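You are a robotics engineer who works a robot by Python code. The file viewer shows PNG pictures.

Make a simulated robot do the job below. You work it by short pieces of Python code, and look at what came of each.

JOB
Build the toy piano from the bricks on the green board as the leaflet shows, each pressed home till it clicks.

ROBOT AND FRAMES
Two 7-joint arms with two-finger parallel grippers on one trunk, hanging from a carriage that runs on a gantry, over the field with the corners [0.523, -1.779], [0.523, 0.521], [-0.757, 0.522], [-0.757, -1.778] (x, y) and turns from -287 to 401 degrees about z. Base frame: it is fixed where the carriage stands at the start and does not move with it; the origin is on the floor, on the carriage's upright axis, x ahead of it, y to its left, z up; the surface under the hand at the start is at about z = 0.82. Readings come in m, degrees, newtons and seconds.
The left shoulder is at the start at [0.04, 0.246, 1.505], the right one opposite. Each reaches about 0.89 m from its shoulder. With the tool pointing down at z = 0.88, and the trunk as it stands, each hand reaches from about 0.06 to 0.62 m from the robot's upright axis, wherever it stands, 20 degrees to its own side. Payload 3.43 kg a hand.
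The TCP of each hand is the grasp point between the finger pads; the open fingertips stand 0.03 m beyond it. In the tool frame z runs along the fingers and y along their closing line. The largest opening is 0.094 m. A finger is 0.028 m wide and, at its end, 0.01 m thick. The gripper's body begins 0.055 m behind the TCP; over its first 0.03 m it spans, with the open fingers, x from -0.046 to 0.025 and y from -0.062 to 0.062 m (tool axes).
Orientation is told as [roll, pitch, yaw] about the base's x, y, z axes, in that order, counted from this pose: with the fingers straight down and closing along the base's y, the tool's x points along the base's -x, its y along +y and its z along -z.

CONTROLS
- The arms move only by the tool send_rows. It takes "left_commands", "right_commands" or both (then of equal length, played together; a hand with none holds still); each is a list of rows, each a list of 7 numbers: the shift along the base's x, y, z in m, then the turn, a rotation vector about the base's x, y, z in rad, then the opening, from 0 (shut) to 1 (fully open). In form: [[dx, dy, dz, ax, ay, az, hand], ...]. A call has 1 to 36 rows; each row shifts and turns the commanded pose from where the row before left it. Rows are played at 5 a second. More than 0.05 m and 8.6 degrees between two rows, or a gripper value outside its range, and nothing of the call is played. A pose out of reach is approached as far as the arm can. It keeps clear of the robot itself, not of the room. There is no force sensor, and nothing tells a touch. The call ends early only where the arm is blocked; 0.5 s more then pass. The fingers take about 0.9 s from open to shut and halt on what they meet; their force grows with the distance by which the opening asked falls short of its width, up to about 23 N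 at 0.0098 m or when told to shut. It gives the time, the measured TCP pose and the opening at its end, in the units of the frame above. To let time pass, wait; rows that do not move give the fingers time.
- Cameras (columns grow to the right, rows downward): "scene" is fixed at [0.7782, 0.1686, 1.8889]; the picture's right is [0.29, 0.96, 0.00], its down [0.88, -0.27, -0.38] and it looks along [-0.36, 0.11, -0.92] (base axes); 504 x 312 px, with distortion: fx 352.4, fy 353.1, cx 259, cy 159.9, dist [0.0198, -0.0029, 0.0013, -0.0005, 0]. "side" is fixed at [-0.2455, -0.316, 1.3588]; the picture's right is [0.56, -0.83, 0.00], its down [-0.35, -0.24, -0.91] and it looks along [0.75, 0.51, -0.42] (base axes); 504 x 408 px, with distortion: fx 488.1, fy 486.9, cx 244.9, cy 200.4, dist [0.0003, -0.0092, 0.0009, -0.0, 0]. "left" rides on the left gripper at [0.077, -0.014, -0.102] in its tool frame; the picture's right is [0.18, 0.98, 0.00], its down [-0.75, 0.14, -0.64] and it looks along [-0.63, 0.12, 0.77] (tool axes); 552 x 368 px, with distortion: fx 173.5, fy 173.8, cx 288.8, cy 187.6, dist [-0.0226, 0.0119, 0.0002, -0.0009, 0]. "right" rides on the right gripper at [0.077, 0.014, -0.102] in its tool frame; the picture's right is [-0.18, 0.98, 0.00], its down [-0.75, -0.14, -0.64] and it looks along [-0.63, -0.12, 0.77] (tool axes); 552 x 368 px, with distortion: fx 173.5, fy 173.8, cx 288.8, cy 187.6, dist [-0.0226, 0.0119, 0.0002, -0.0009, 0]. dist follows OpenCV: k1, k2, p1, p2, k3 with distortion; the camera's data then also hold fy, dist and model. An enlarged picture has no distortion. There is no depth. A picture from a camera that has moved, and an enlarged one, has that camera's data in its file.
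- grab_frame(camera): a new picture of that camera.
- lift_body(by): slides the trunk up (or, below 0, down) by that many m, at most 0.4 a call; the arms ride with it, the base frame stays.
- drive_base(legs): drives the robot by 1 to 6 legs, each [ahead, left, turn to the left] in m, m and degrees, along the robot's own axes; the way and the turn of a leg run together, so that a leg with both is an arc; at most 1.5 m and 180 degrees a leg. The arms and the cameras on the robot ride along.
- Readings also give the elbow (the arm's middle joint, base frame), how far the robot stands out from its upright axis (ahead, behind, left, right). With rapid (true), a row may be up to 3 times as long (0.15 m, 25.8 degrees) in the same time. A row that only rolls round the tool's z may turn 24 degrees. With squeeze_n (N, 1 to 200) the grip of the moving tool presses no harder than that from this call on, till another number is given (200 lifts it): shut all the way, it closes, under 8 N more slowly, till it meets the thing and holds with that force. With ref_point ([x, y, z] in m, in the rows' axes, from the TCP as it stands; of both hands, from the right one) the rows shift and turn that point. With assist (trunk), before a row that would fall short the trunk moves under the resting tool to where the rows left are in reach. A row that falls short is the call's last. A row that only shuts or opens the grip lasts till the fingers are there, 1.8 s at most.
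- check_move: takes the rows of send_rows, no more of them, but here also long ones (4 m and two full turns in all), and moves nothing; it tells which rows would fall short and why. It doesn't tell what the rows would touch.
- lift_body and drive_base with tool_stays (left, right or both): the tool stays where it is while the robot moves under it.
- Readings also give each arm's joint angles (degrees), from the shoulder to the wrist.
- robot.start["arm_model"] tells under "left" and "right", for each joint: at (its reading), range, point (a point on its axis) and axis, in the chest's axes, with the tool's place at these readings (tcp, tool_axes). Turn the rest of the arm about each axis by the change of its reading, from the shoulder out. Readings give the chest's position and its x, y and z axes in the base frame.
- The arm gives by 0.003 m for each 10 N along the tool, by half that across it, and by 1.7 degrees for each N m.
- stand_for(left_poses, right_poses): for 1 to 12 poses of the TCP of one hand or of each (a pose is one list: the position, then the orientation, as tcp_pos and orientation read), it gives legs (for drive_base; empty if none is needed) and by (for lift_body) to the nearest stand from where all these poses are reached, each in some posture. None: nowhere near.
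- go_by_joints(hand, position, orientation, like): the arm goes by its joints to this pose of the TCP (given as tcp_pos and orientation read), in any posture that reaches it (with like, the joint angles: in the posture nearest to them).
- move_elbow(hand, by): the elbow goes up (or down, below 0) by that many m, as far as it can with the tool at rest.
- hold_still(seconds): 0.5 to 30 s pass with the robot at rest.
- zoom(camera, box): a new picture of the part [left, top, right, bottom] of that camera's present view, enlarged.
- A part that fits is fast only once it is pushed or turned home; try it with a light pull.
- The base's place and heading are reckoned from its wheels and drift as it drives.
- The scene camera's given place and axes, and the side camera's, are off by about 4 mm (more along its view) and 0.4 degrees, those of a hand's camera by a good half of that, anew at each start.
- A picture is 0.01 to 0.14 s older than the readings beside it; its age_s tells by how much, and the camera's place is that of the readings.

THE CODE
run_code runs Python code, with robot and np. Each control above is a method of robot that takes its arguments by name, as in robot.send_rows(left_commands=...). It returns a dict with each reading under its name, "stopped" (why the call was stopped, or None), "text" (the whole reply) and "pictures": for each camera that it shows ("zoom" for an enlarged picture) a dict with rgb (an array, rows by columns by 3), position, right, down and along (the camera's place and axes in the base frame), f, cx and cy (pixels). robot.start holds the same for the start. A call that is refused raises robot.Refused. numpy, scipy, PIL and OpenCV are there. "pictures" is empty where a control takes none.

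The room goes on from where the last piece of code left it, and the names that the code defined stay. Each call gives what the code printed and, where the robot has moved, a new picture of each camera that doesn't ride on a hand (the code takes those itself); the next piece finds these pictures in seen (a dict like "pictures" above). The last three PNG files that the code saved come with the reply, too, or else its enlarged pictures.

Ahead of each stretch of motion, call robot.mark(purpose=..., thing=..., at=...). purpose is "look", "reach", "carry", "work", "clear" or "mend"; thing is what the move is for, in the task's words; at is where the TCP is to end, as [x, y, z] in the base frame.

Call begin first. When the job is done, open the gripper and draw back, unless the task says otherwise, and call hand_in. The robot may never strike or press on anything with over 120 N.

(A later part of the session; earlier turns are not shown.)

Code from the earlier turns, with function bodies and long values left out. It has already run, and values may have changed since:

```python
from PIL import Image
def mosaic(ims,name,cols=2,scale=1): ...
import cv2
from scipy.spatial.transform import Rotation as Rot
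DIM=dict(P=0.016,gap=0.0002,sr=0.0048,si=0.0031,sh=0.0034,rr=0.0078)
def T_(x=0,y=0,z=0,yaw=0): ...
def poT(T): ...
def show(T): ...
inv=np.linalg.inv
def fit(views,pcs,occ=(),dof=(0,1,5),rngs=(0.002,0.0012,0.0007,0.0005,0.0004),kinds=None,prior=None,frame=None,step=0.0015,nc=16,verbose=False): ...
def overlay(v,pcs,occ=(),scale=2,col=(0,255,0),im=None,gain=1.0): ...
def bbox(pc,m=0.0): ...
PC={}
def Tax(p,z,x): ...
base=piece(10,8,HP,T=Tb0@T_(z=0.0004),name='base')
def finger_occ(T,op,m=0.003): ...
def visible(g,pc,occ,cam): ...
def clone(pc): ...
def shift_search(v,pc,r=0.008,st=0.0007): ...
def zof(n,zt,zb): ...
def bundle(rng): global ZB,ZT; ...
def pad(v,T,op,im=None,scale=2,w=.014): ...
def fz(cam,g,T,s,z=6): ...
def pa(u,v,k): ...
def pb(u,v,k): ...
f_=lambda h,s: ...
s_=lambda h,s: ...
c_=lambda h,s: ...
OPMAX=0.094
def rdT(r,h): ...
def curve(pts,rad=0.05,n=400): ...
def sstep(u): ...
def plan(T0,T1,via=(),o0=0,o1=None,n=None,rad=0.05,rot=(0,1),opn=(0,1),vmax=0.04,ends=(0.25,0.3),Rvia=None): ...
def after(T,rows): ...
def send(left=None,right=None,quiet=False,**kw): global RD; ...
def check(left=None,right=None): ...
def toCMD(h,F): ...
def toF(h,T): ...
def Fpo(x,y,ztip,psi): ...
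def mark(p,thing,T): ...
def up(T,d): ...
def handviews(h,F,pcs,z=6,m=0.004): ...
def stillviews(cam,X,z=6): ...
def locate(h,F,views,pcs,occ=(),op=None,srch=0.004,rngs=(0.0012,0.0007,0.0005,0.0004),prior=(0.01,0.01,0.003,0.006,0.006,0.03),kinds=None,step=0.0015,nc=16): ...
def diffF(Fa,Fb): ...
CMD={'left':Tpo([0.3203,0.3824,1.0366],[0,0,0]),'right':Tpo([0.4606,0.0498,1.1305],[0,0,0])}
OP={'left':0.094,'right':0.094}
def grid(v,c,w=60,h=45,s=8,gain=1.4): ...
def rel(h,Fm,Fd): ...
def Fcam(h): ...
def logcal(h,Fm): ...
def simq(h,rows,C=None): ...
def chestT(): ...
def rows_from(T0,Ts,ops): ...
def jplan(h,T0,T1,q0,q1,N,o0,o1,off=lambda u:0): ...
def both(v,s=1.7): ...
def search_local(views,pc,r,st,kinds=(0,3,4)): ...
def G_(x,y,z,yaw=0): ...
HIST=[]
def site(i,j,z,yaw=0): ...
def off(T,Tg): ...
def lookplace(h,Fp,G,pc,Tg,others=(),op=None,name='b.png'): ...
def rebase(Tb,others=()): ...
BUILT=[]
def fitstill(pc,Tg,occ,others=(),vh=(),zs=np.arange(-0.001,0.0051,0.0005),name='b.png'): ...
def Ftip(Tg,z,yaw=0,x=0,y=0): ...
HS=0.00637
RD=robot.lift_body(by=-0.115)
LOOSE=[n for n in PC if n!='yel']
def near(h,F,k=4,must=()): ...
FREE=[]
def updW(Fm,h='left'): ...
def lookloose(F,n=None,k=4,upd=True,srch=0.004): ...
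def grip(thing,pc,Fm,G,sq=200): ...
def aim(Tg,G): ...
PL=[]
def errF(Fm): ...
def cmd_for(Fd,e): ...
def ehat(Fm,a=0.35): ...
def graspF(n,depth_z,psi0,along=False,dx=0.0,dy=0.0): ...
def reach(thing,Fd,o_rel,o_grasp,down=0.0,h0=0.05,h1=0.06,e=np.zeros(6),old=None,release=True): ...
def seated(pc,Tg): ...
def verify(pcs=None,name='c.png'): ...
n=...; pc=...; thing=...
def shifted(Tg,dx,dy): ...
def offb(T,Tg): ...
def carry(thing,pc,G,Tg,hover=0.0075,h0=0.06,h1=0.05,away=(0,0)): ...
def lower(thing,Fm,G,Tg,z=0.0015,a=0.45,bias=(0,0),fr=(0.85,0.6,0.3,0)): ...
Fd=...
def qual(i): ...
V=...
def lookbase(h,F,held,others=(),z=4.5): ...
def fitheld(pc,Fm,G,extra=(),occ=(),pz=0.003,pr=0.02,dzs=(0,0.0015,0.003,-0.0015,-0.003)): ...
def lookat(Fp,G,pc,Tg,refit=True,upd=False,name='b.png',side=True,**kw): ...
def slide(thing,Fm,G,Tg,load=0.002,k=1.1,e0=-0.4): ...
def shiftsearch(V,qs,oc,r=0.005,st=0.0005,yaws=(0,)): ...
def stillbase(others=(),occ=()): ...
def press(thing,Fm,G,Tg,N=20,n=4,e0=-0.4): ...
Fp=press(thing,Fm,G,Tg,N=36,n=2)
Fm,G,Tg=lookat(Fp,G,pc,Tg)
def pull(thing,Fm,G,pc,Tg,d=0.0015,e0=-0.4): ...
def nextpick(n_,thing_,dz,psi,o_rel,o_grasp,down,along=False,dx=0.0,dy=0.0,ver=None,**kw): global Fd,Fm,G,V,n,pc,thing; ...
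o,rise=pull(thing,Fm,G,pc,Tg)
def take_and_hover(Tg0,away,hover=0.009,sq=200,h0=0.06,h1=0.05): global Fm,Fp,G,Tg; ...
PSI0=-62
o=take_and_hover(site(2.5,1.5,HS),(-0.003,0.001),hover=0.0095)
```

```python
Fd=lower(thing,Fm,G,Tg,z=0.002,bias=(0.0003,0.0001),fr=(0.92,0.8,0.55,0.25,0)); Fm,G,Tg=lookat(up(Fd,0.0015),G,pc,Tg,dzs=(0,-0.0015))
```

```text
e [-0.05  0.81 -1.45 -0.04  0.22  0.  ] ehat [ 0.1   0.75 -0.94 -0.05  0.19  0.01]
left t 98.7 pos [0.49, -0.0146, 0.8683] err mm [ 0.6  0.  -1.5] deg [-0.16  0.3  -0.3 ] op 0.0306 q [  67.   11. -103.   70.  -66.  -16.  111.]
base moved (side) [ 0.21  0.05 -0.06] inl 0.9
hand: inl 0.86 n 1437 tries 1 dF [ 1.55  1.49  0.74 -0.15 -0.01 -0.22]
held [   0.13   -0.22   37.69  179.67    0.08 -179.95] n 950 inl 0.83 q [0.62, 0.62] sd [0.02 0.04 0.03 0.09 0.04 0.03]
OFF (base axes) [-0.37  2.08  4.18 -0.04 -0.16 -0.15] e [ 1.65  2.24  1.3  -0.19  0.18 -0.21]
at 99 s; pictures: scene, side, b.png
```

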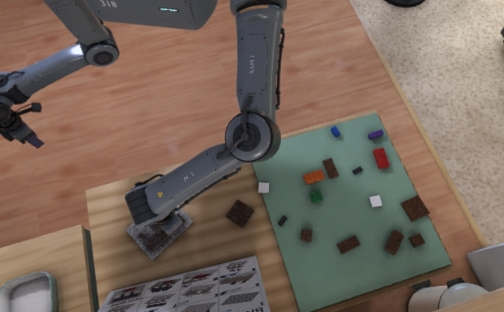

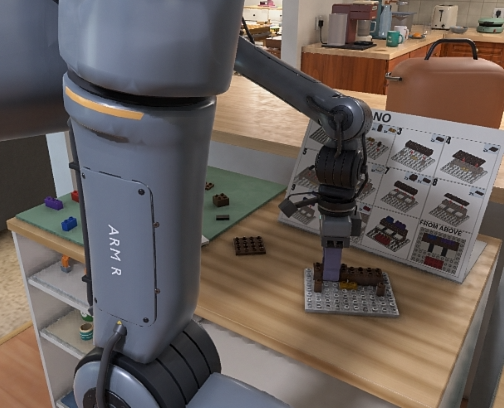

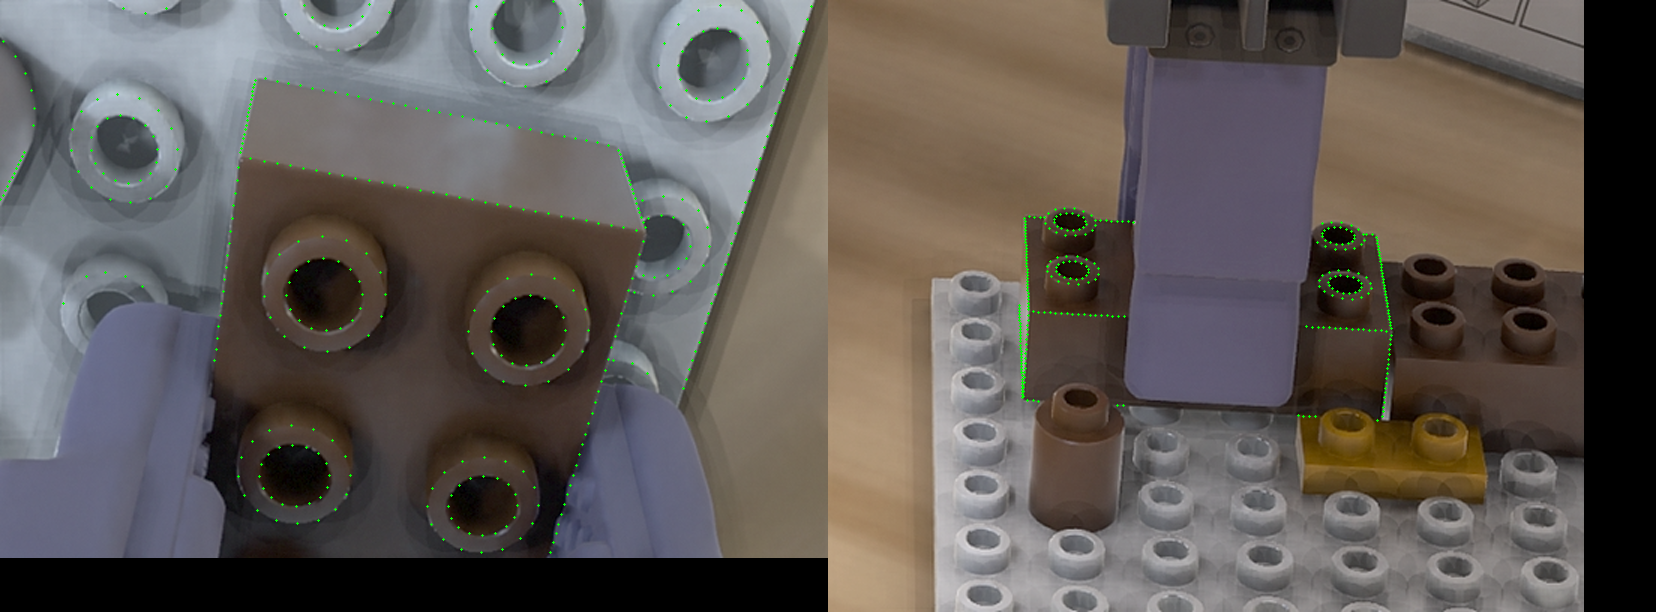

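```python
def slide(thing,Fm,G,Tg,load=0.0016,k=1.3,extra=0.0007,e0=-0.7,n=2):
    o=offb(Fm@G,Tg); d=-o[:2]/1000; d=d*k+d/np.linalg.norm(d)*extra; dv=base['T'][:3,:3]@np.r_[d,0]; dz=(errF(Fm)[2]-e0)/1000-load
    T1=up(CMD['left'],dz); Td=T1.copy(); c=(Fm@G)[:3,3]-Fm[:3,3]; Rz=Rot.from_euler('z',-o[5] if abs(o[5])>0.35 else 0,degrees=True).as_matrix()
    Td[:3,3]+=dv+c-Rz@c; Td[:3,:3]=Rz@Td[:3,:3]
    rows=plan(T1,Td,o0=0,n=n); rows[0,2]+=dz; mark('work',thing,Td); send(left=rows); HIST.append(RD)
    Fp=Fm.copy(); Fp[:3,3]+=dv*0.8+[0,0,-0.001]; Fp[:3,:3]=Rz@Fp[:3,:3]; return Fp
Fp=slide(thing,Fm,G,Tg); Fm,G,Tg=lookat(Fp,G,pc,Tg,dzs=(0,-0.0015))
```

```text
left t 99.4 pos [0.487, -0.0177, 0.867] err mm [ 0.3 -0.9 -3.2] deg [-0.11 -0.01 -0.2 ] op 0.0306 q [  67.   11. -103.   71.  -66.  -16.  112.]
base moved (side) [ 0.59 -1.92  0.01] inl 0.88
hand: inl 0.83 n 1429 tries 1 dF [-1.11 -1.12  0.25 -0.04 -0.18  0.04]
held [   0.14   -0.29   37.66  179.53    0.07 -179.98] n 940 inl 0.84 q [0.63, 0.63] sd [0.02 0.04 0.03 0.09 0.04 0.03]
OFF (base axes) [ 0.06 -0.2   3.47 -0.04 -0.28 -0.09] e [ 1.08  1.55  0.15 -0.23 -0.   -0.17]
at 99 s; pictures: scene, side, b.png
```

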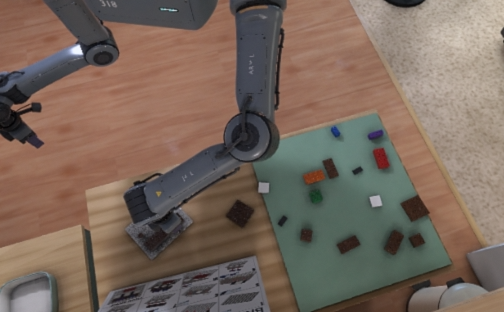

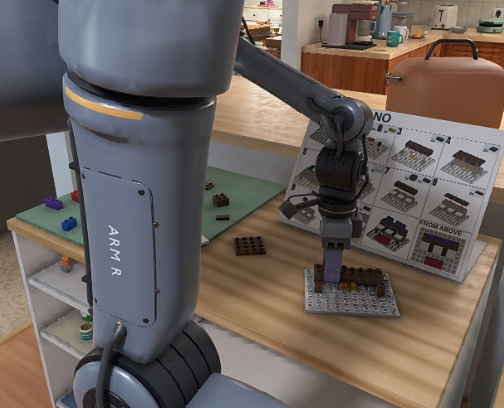

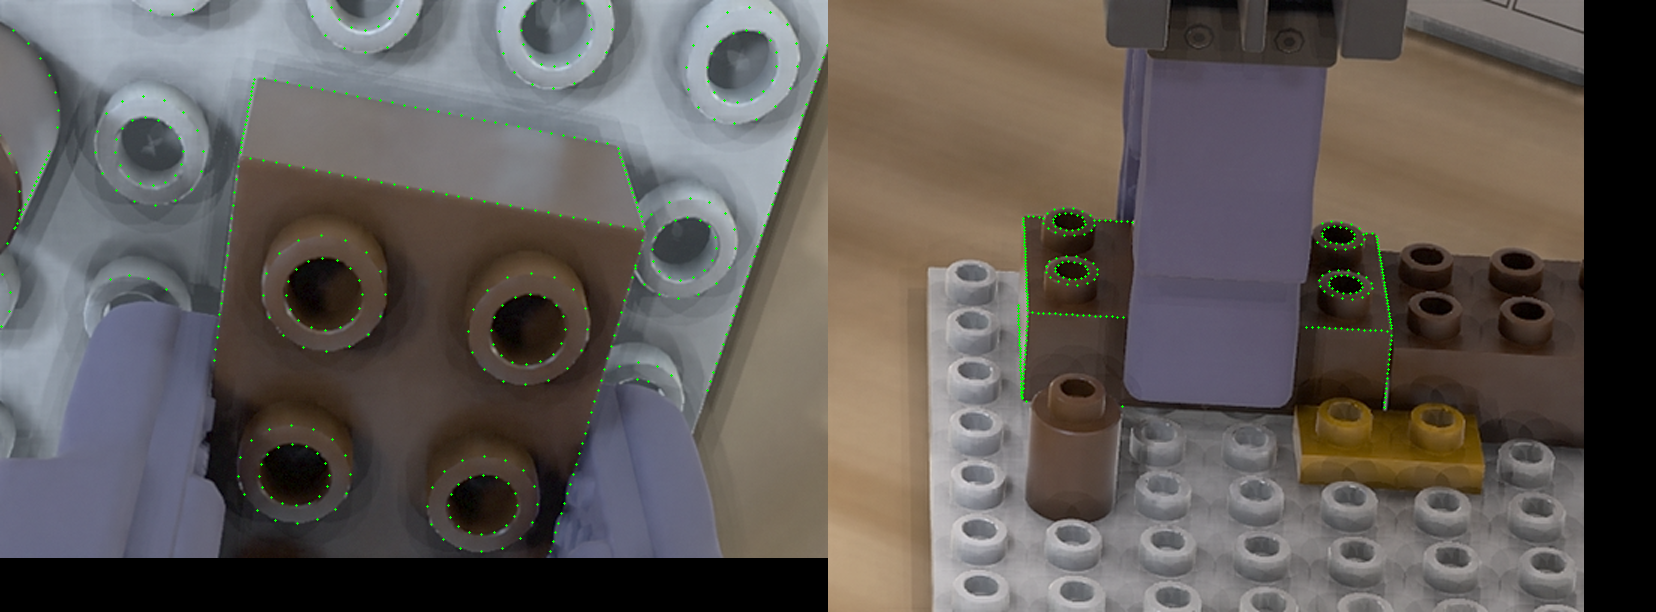

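```python
Fp=press(thing,Fm,G,Tg,N=33,n=5,e0=-0.7); Fm,G,Tg=lookat(up(Fp,-0.0005),G,pc,Tg)
```

```text
left t 100.6 pos [0.4867, -0.0184, 0.8633] err mm [-0.  -1.6  5.6] deg [-0.02  0.26 -0.3 ] op 0.0306 q [  66.   10. -103.   69.  -66.  -16.  111.]
base moved (side) [ 0.42 -0.19 -0.06] inl 0.89
hand: inl 0.86 n 1358 tries 1 dF [ 0.27 -0.63  0.39  0.26  0.22 -0.1 ]
held [   0.08   -0.23   37.63  179.5     0.23 -179.93] n 912 inl 0.84 q [0.64, 0.64, 0.18, 0.65, 0.18] sd [0.02 0.04 0.03 0.09 0.04 0.03]
OFF (base axes) [ 0.13 -0.09 -0.08 -0.14 -0.1  -0.19] e [ 1.35  0.93  9.09  0.03  0.22 -0.28]
at 101 s; pictures: scene, side, b.png
```

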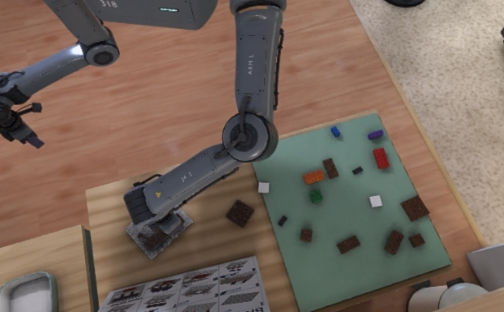

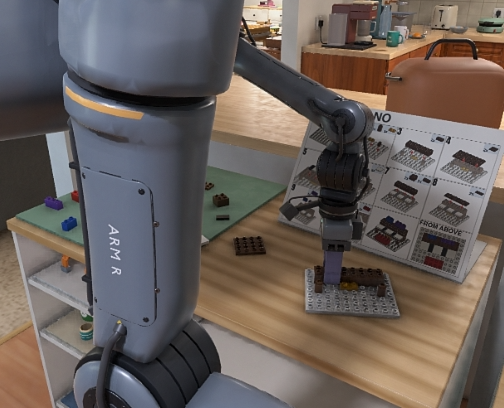

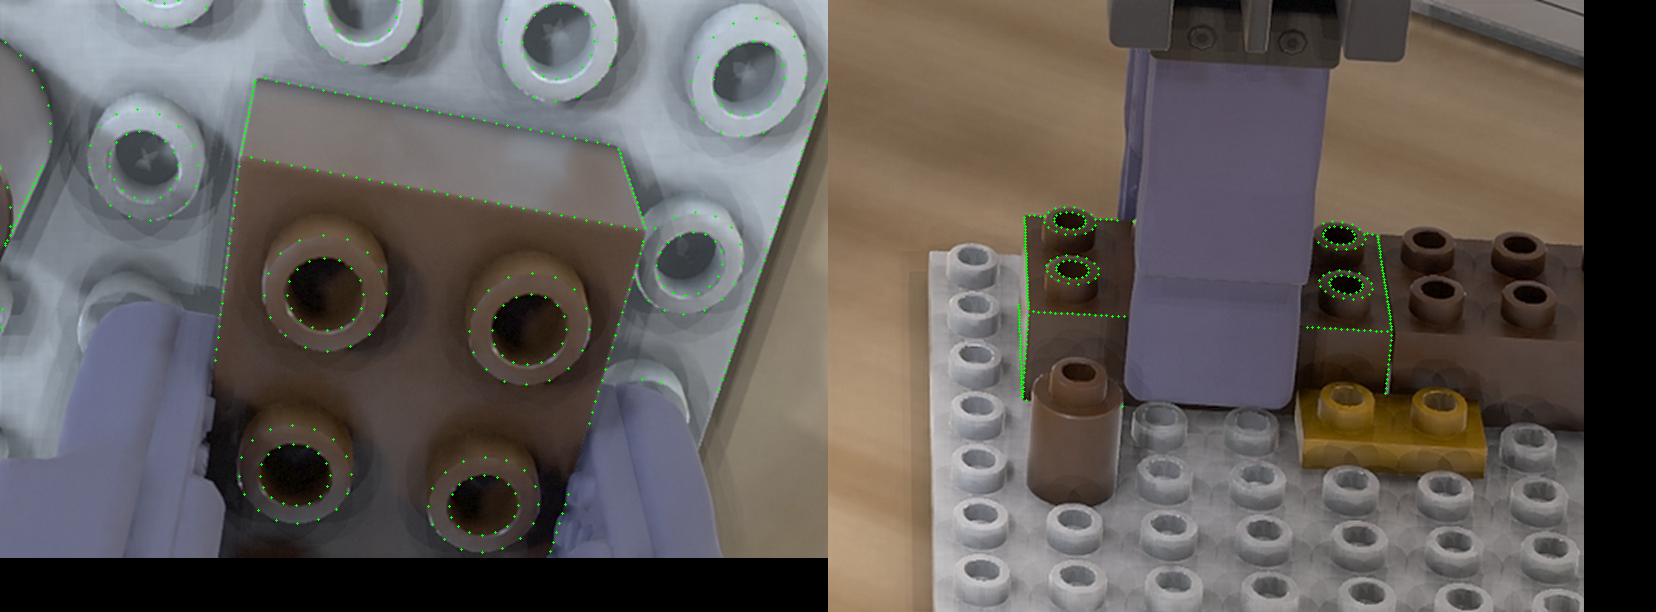

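```python
o,rise=pull(thing,Fm,G,pc,Tg,e0=-0.7)
if o[2]<0.35:
    seated(pc,Tg); nextpick('p44a','brown 4x4 plate',0.001,-50,0.040,0.076,max(rise,0)/1000+0.0005,h1=0.05)
```

```text
left t 101.7 pos [0.4867, -0.0177, 0.8656] err mm [-0.  -0.9 -3.3] deg [ 0.07  0.08 -0.4 ] op 0.0306 q [  67.   10. -102.   70.  -67.  -16.  111.]
hand: inl 0.85 n 1356 tries 1 dF [ 0.08  0.01 -0.12 -0.02  0.09  0.  ]
held [  0.14  -0.25  37.43 179.53   0.26 179.94] n 619 inl 0.8 q [0.64, 0.64] sd [0.04 0.04 0.05 0.11 0.05 0.04]
PULL: part on base [ 0.09 -0.09  0.   -0.19 -0.11 -0.06] base rose 3.05 inl 0.89
10 every row is in reach
left t 104.9 pos [0.5119, 0.1846, 0.8503] err mm [-0.1 -0.6 -3.5] deg [ 0.15  0.13 -0.17] op 0.0765 q [  63.   42. -103.   93.  -59.  -21.  111.]
base [471.57 -60.28 823.45   0.     0.   -61.84] [-0.64 -0.75 -0.02] 0.93
b24b seat [ 0.04 -0.13  0.02 -0.18 -0.   -0.04] n 1866 inl 0.94
locate n 717 / 718 med 0.27 inl 0.85 dF mm [1.07 0.54 0.26] deg [ 0.03 -0.   -0.11]
arm error [ 0.96  0.49  0.24  0.03 -0.   -0.11] W [ 2.31  2.02 -0.65 -0.04]
in F [  0.26  -1.18  31.26 179.98  -0.02  89.89] elbow [0.4839, 0.4296, 1.2632]
at 105 s; pictures: scene, side, c.png, d.png
```

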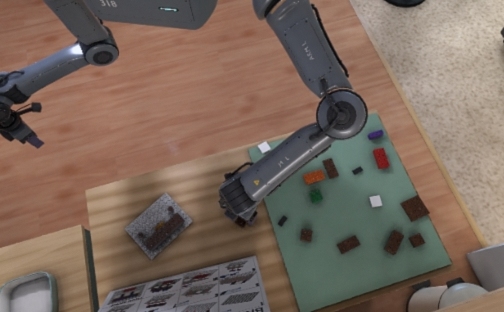

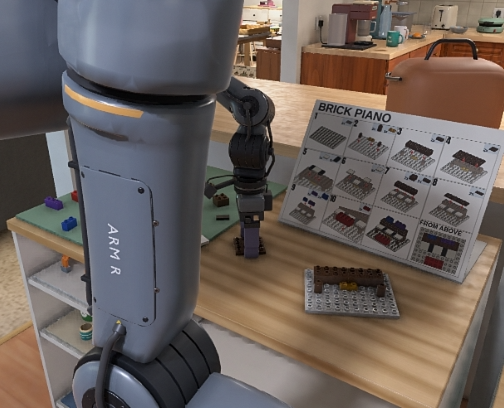

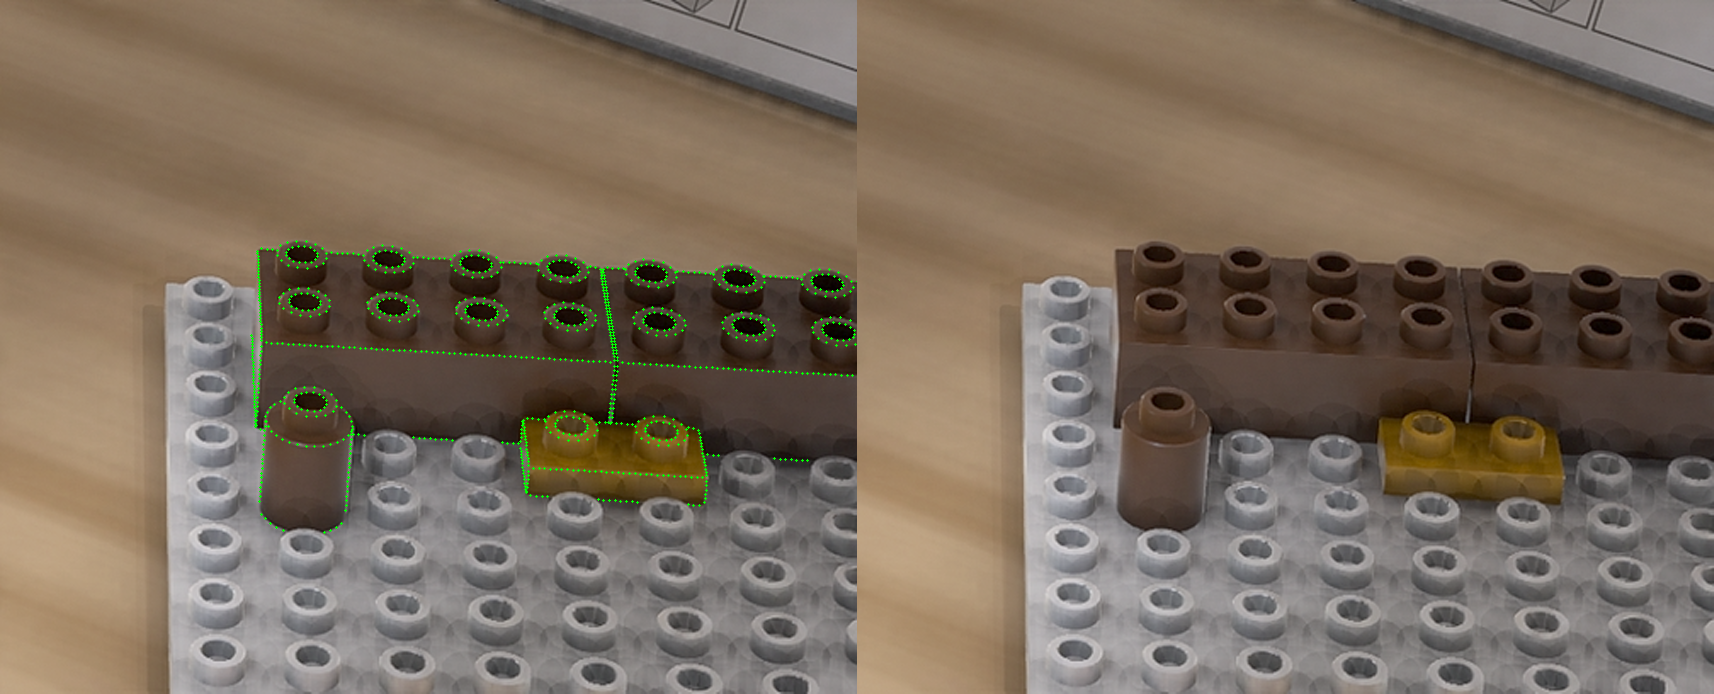

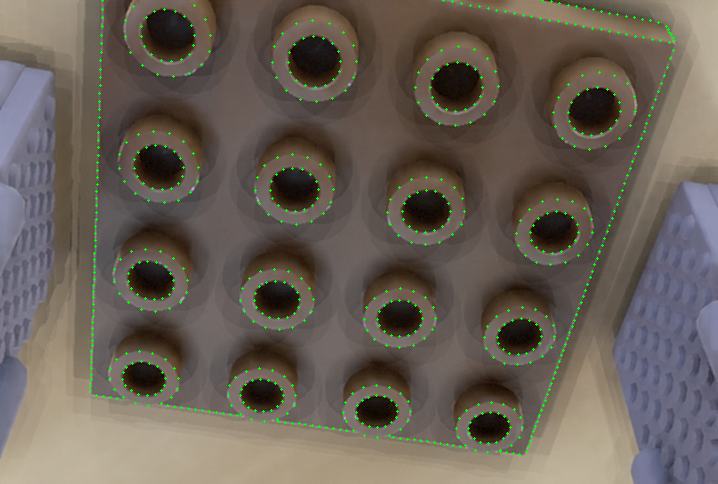

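```python
o=take_and_hover(site(6.5,2.5,4*HS),(0,0),hover=0.009,h0=0.06,h1=0.04)
if o is not None and abs(o[:2]).max()<3.5 and o[2]>5 and abs(o[3:]).max()<2:
    Fd=lower(thing,Fm,G,Tg,z=0.002,a=0.3); Fm,G,Tg=lookat(up(Fd,0.0015),G,pc,Tg,dzs=(0,-0.0015))
```

```text
left t 106.0 pos [0.5118, 0.1844, 0.8502] err mm [-0.2 -0.8 -3.6] deg [ 0.15  0.13 -0.17] op 0.0627 q [  63.   42. -103.   93.  -59.  -21.  111.]
held [  0.2   -0.07  31.31 179.87  -0.06  90.  ] n 2056 inl 0.8 q [0.62] sd [0.01 0.02 0.03 0.04 0.04 0.02]
12 every row is in reach
left t 108.9 pos [0.5062, -0.0803, 0.8918] err mm [ 3.2 -0.2  2.7] deg [ 0.01  0.11 -0.4 ] op 0.0001 q [  69.   -1. -102.   53.  -69.  -10.  106.]
base moved (side) [ 0.35  0.02 -0.01] inl 0.85
hand: inl 0.78 n 2465 tries 4 dF [ 3.85  0.5   4.29  0.03 -0.11 -0.32]
held [   0.06   -0.06   34.34 -179.92   -0.69   90.25] n 1008 inl 0.4 q [0.11, 0.11, 0.12, 0.1, 0.11] sd [0.02 0.03 0.05 0.11 0.08 0.05]
OFF (base axes) [ 1.16  3.7  10.26 -0.52  0.2  -0.56] e [ 3.98  1.16  3.74 -0.04  0.01 -0.3 ]
arm error [ 3.37  1.07  3.4  -0.04  0.01 -0.35] W [ 1.76  2.33 -0.99 -0.08]
at 109 s; pictures: scene, side, a.png
```

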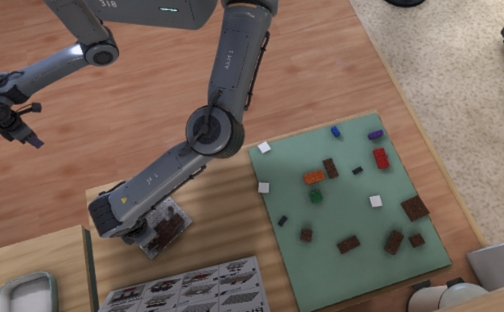

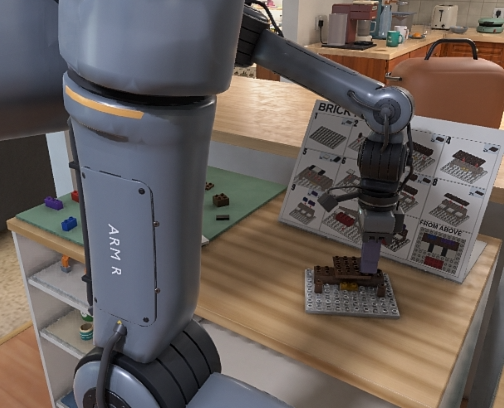

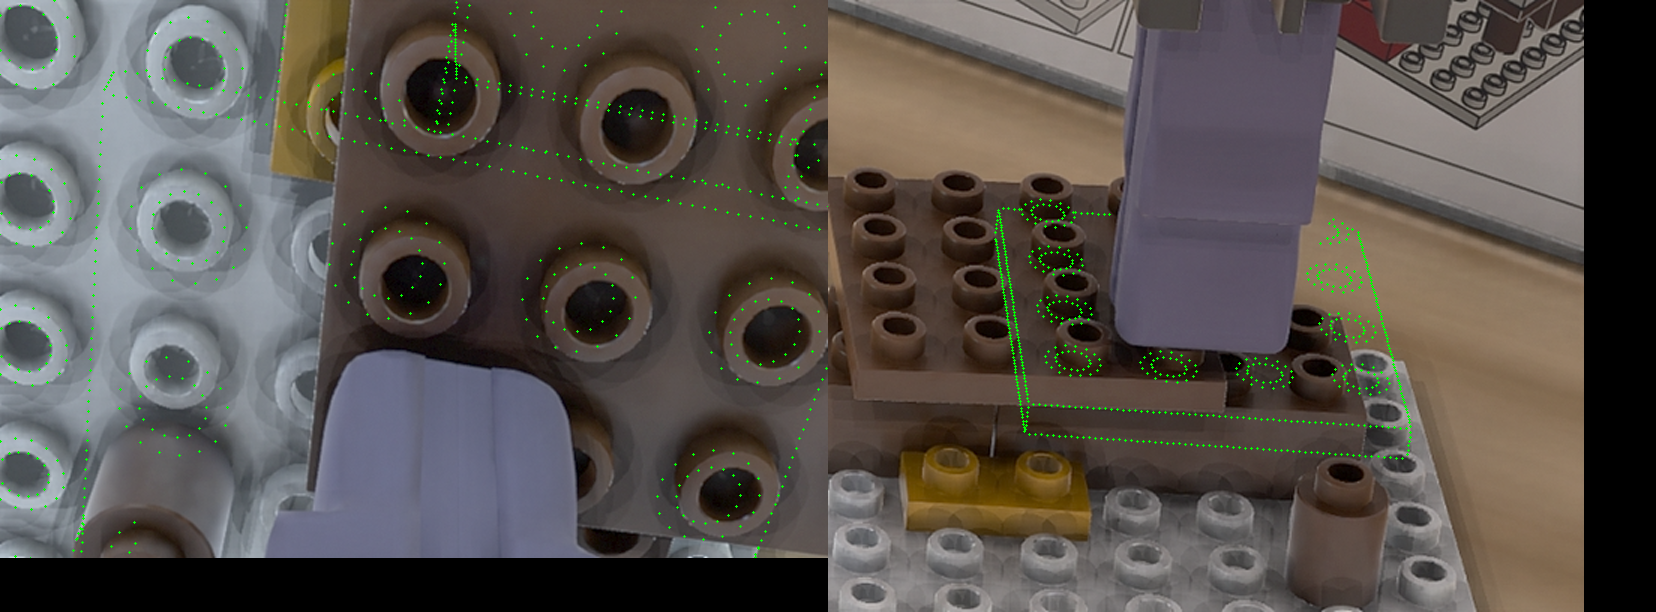

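```python
FREE.pop(); PL.pop(); FREE_bak=FREE.pop(); 
c_,f_b=FREE_bak; keep=CMD['left'].copy(); CMD['left']=c_; updW(f_b); CMD['left']=keep
print(RD['text'])
q=clone(pc); q['T']=site(4.8,1.3,4*HS+0.0042)
sv=stillviews('side',bbox(q,0.01)); sc=stillviews('scene',bbox(q,0.005)); hv,g=handviews('left',Fm,[q],z=4.5,m=0.008)
oc=finger_occ(Fm,0.0)
shiftsearch(sv+hv,[q],oc,0.009,0.0007,(-4,-2,0,2,4))
i=fit(sv+hv,q,oc+[base]+BUILT,dof=range(6),prior=[.005,.005,.003,.05,.05,.05],rngs=(0.002,0.0012,0.0007,0.0004),verbose=True)
D=inv(base['T'])@q['T']; print('col,row',D[0,3]/DIM['P']+4.5,3.5-D[1,3]/DIM['P'],'z above seat',(D[2,3]-4*HS)*1000,show(D))
print('tips',show(inv(base['T'])@Fm@T_(0,0,.03)))
mosaic([overlay(sv[0],q,oc,scale=1.7,gain=1.4),overlay(sc[0],q,scale=1.7,gain=1.4),cv2.resize(g['rgb'],None,fx=1.7,fy=1.7),overlay(hv[0],q,oc,scale=1.7,gain=1.4)],'a.png',2)
```

```text
arm error [ 0.96  0.49  0.24  0.03 -0.   -0.11] W [ 2.31  2.02 -0.65 -0.04]
time_s: 108.9
left_tcp_pos: [0.5062, -0.0803, 0.8918]
left_orientation: [0.1, 0.2, -62.3]
left_opening: 0.0001
left_joint angles: [69.4, -1.3, -102.0, 52.7, -68.7, -9.7, 106.5]
left_elbow: [0.4556, 0.1753, 1.2647]
right_tcp_pos: [0.0497, -0.4177, 0.8058]
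right_orientation: [0.0, -0.2, -59.3]
right_opening: 0.0294
right_joint angles: [-7.5, -7.5, 57.6, 96.7, -32.9, -85.5, 9.7]
right_elbow: [-0.0379, -0.0821, 1.0499]
left joints allow a turn about the tool's z of: [310.0, -180.0]
trunk travel left (down, up): [-0.622, 0.159]
robot x, y, heading: [0.0459, 0.1319, -24.6]
stands out: [0.58, 0.094, 0.306, 0.553]
chest position: [0.0449, 0.133, 1.389]
chest axes: [[0.9105, -0.4136, 0.0003], [0.4136, 0.9105, 0.0001], [-0.0003, 0.0001, 1.0]]
{'n': np.int64(2122), 'N': np.int64(2144), 'inl': np.float64(0.9), 'med': np.float64(0.21), 'sd': array([0.01, 0.01, 0.02, 0.04, 0.05, 0.02]), 'x': array([ 0.26, -0.21,  0.02,  0.04,  0.05,  0.17])}
col,row 4.780928870614034 1.0872874802577601 z above seat 4.2198885764232505 [ 4.48 38.51 29.7   0.04  0.05  2.17]
tips [ 33.15  19.7   40.08 179.83  -0.11 179.69]
at 109 s; pictures: a.png
```

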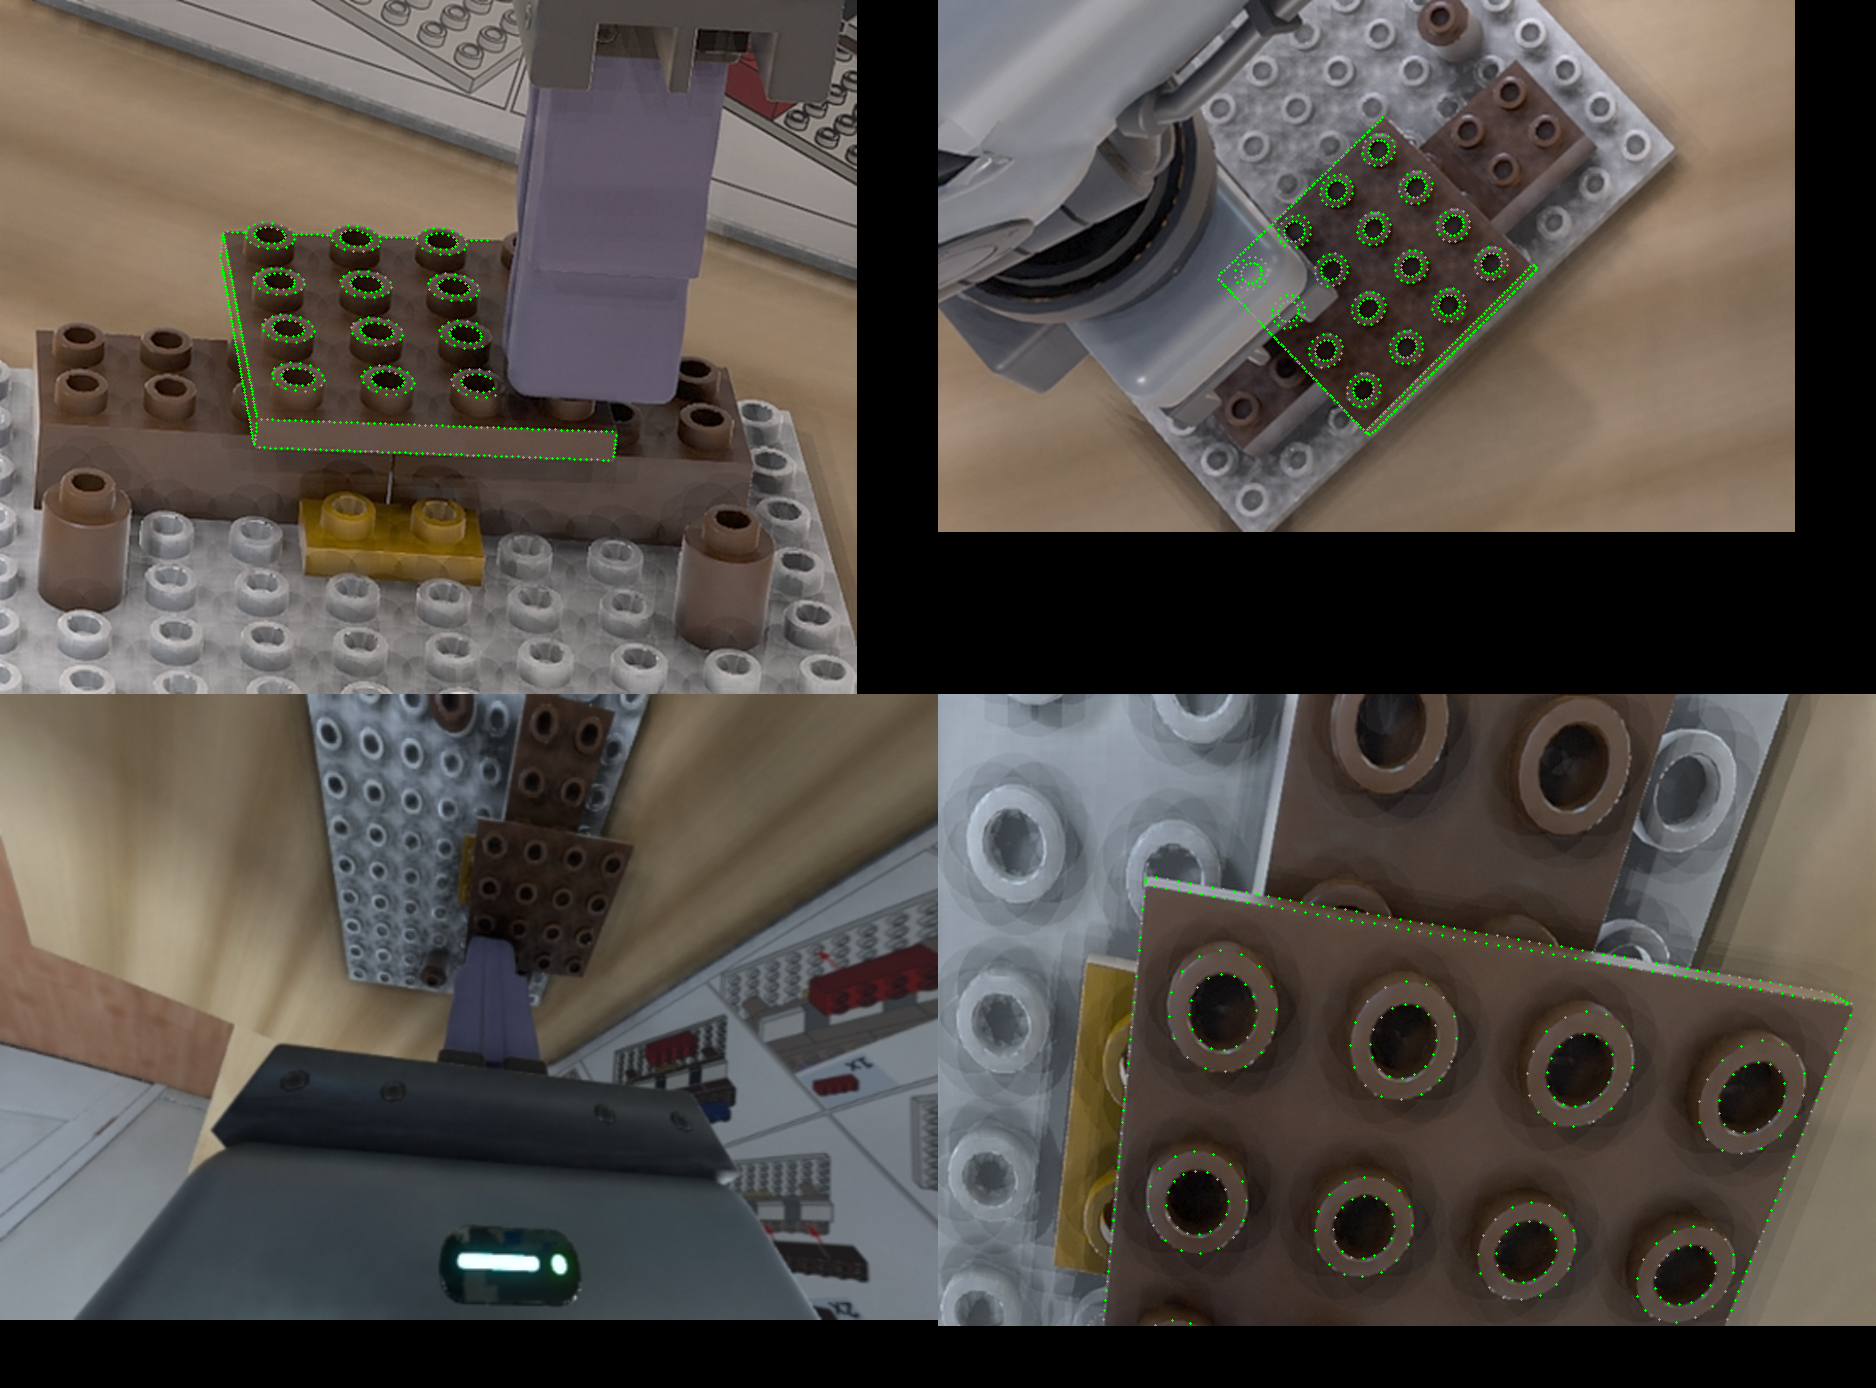

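```python
pc['T']=q['T']; Fm0=Fm.copy()
Fd=graspF('p44a',-0.0015,-60); m=np.sum([diffF(toF('left',c),f) for c,f in PL[-8:]],0)/(len(PL[-8:])+0.7); print(m)
Td=cmd_for(Fd,m); T0=CMD['left']; zt=T0[2,3]+0.016
Tup=Td.copy(); Tup[2,3]=zt-0.002
r1_=plan(T0,Tup,via=[[*T0[:2,3],zt]],o0=0,o1=0.078,n=8,rad=0.008,opn=(0.3,0.8)); r2_=plan(Tup,Td,o0=0.078,n=4)
rows=np.r_[r1_,[[0,0,0,0,0,0,0.078/OPMAX]],r2_]; t=check(left=rows); print(t)
mark('mend',thing,Td); send(left=rows); HIST.append(RD)
Tb,_=stillbase(BUILT,occ=finger_occ(Fd,0.078,0.005)+[pc]); D=rebase(Tb)
G=inv(Fd)@pc['T']; Fm=lookbase('left',Fd,pc,BUILT); G=inv(Fm)@pc['T']
sv=stillviews('side',bbox(pc),7); G,vr=fitheld(pc,Fm,G,sv,[base]+BUILT,dzs=(0,)); print('e',errF(Fm))
mosaic([overlay(vr[0],pc,scale=1.5,gain=1.4),overlay(sv[0],pc,finger_occ(Fm,0.078,0.0005),scale=1.5,gain=1.4)],'a.png',2)
```

```text
[ 0.1362  0.6574 -0.5511 -0.0681  0.117   0.0191]
every row is in reach
left t 111.9 pos [0.5085, -0.0464, 0.879] err mm [-1.5 -1.1 -2.6] deg [-0.03  0.25 -0.46] op 0.0774 q [  68.    5. -102.   60.  -67.  -12.  109.]
base moved (side) [-0.01 -0.01  0.01] inl 0.89
hand: inl 0.79 n 2409 tries 1 dF [-0.14  0.74  0.11 -0.05  0.1  -0.41]
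held [  -0.03   -1.1    28.79  179.42   -0.14 -179.99] n 2610 inl 0.9 q [0.71] sd [0.01 0.01 0.02 0.03 0.03 0.02]
e [-0.    1.39 -0.44 -0.12  0.21 -0.39]
at 112 s; pictures: scene, side, a.png
```

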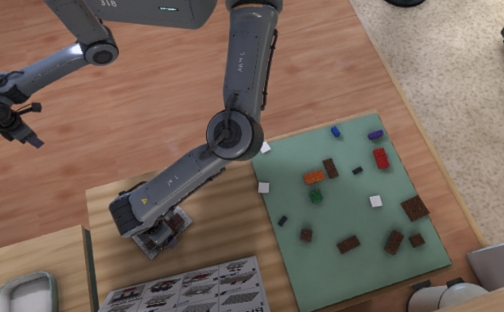

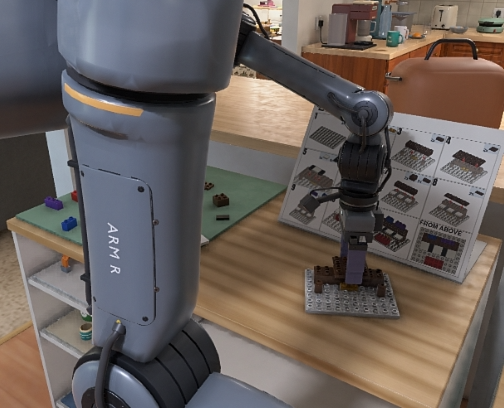

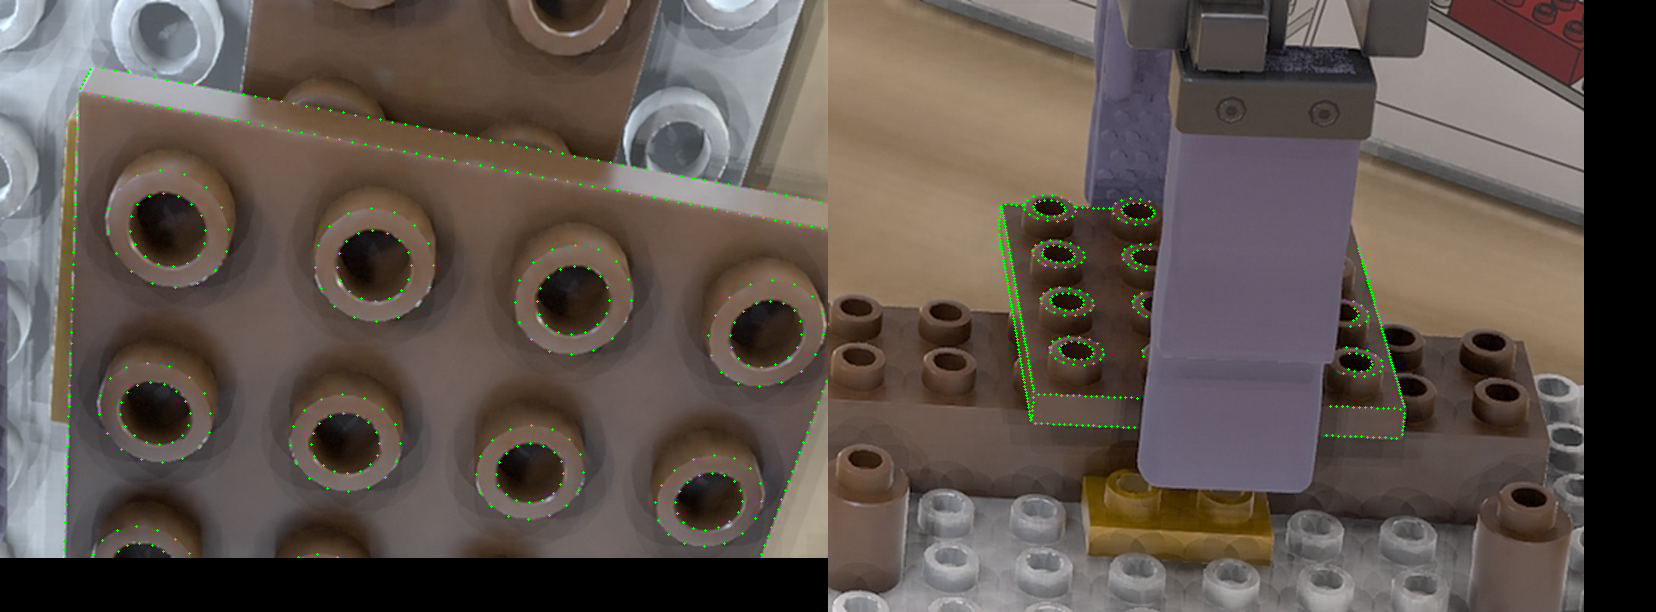

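```python
mark('mend',thing,CMD['left']); send(left=[[0,0,0,0,0,0,0]],squeeze_n=15); HIST.append(RD)
G=G_(G[0,3],0,G[2,3],180); G,vr=fitheld(pc,Fm,G,pz=0.0005,dzs=(0,))
Tg0=site(6.5,2.5,4*HS); Tg=min((Tg0@T_(yaw=a) for a in (0,90,180,270)),key=lambda T:abs((poT(T@inv(G))[1][2]-PSI0+180)%360-180))
Fp=up(Tg,0.009)@inv(G); Tp=cmd_for(Fp,m); T0=CMD['left']
rows=plan(T0,Tp,via=[up(T0,0.008)[:3,3],up(Tp,0.003)[:3,3]],o0=0,rad=0.004,n=7,rot=(0.15,0.95))
mark('carry',thing,Tp); send(left=rows); HIST.append(RD)
if RD['left_opening']>0.06:
    Fm,G,Tg=lookat(Fp,G,pc,Tg,name='a.png'); o=offb(Fm@G,Tg)
    if abs(o[:2]).max()<3.5 and o[2]>5 and abs(o[3:]).max()<2:
        updW(Fm); PL.append((CMD['left'].copy(),Fm.copy()))
        Fd=lower(thing,Fm,G,Tg,z=0.0025,a=0.3); Fm,G,Tg=lookat(up(Fd,0.001),G,pc,Tg,dzs=(0,-0.0015))
```

```text
left t 113.0 pos [0.5085, -0.0465, 0.8789] err mm [-1.5 -1.2 -2.7] deg [-0.03  0.25 -0.46] op 0.0631 q [  68.    5. -102.   60.  -67.  -12.  109.]
held [  0.03  -0.11  28.67 179.5   -0.1  179.98] n 2064 inl 0.87 q [0.7] sd [0.02 0.01 0.03 0.04 0.03 0.02]
left t 114.7 pos [0.5015, -0.0808, 0.8831] err mm [-1.4 -0.6 -3.4] deg [-0.25  0.25 -0.18] op 0.063 q [  69.   -1. -102.   53.  -68.  -10.  107.]
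base moved (side) [ 0.01 -0.01 -0.01] inl 0.86
hand: inl 0.78 n 2323 tries 4 dF [ 0.31  0.94  0.06 -0.25  0.19 -0.01]
held [  0.08  -0.12  28.65 179.53  -0.25 179.97] n 2601 inl 0.87 q [0.7, 0.7, 0.15, 0.7, 0.16] sd [0.01 0.01 0.02 0.03 0.03 0.02]
OFF (base axes) [-0.68  0.57  9.09 -0.26  0.02  0.02] e [ 0.44  1.6  -0.49 -0.32  0.31  0.01]
arm error [ 0.37  1.46 -0.44 -0.32  0.31  0.  ] W [ 2.24  1.92 -0.6  -0.04]
e [ 0.37  1.46 -0.44 -0.32  0.31  0.  ] ehat [ 0.2   0.92 -0.48 -0.26  0.26  0.  ]
left t 115.7 pos [0.5008, -0.0818, 0.8785] err mm [-1.9 -1.2 -1.5] deg [-0.15  0.17  0.04] op 0.063 q [  68.   -2. -103.   51.  -67.  -11.  106.]
base moved (side) [-0.12  0.46  0.04] inl 0.88
hand: inl 0.78 n 2046 tries 4 dF [ 0.32  0.33 -0.07  0.1  -0.17 -0.03]
held [  0.08  -0.12  28.64 179.54  -0.24 179.96] n 2607 inl 0.88 q [0.7, 0.7] sd [0.01 0.01 0.02 0.03 0.03 0.02]
OFF (base axes) [-0.02  0.06  3.44  0.21  0.   -0.06] e [ 0.52  1.26  0.45 -0.15  0.09 -0.03]
at 116 s; pictures: scene, side, a.png, b.png
```

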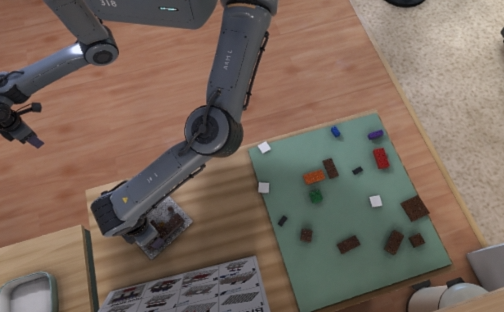

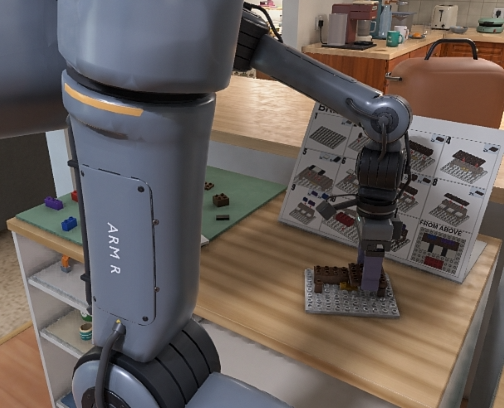

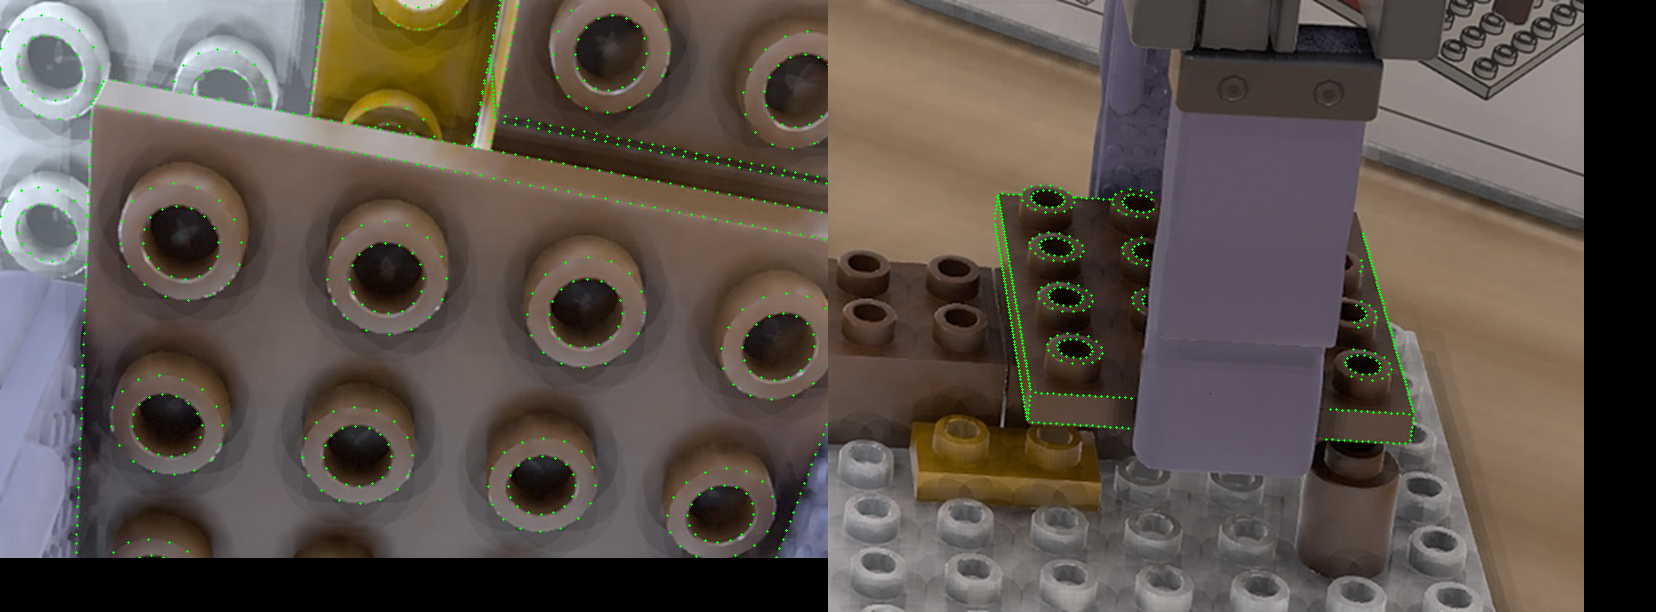

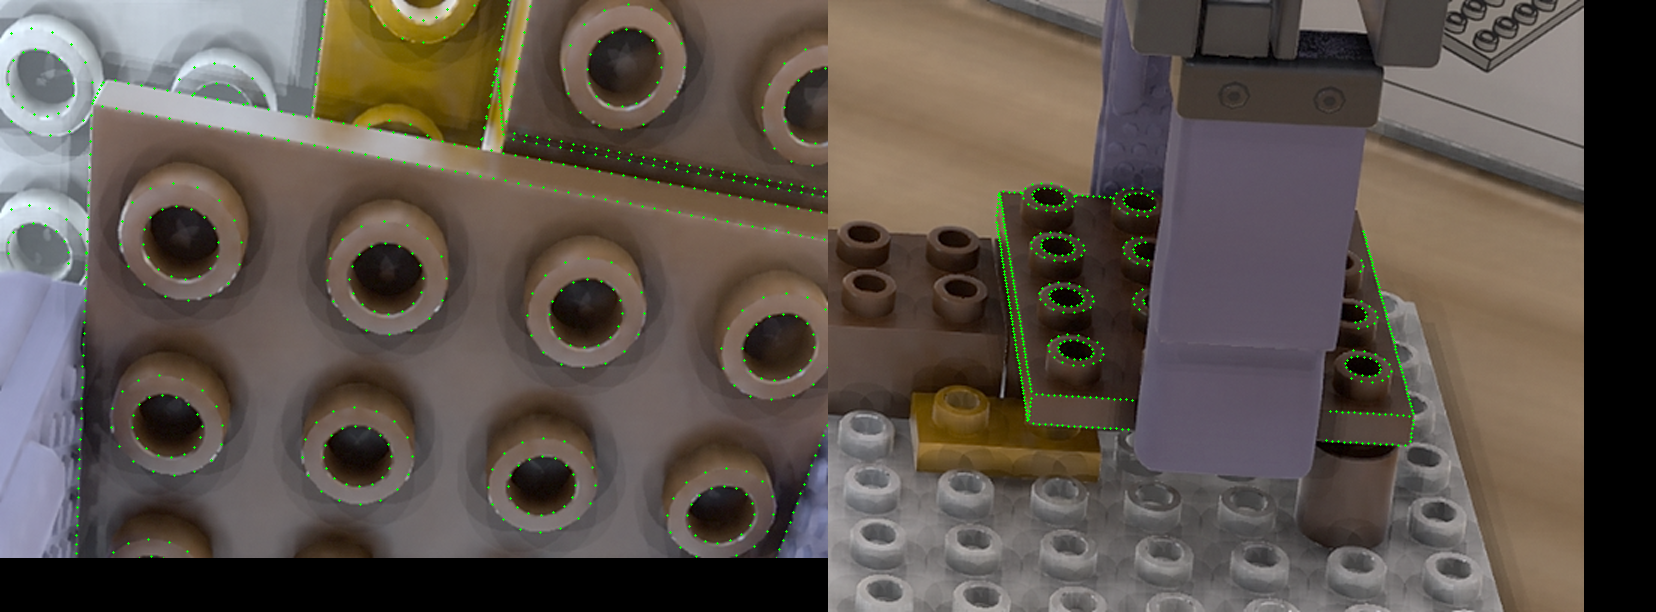

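```python
Td=up(CMD['left'],-0.0045); rows=plan(CMD['left'],Td,o0=0,n=3); mark('work',thing,Td); send(left=rows); HIST.append(RD)
Fm,G,Tg=lookat(up(Fm,-0.0012),G,pc,Tg,dzs=(0,-0.0015))
```

```text
left t 116.5 pos [0.5033, -0.082, 0.8761] err mm [ 0.6 -1.4  0.6] deg [ 0.03  0.04 -0.06] op 0.0633 q [  68.   -2. -103.   51.  -67.  -10.  106.]
base moved (side) [ 0.28  0.12 -0.01] inl 0.88
hand: inl 0.8 n 1977 tries 1 dF [ 0.29 -0.28  0.53  0.12 -0.07 -0.03]
held [  0.11  -0.18  28.49 179.83  -0.24 179.91] n 2613 inl 0.86 q [0.69, 0.69] sd [0.01 0.01 0.02 0.03 0.03 0.02]
OFF (base axes) [ 0.02  0.07  2.91  0.61  0.07 -0.03] e [ 0.81  0.98  4.28 -0.04  0.02 -0.06]
at 116 s; pictures: scene, side, b.png
```

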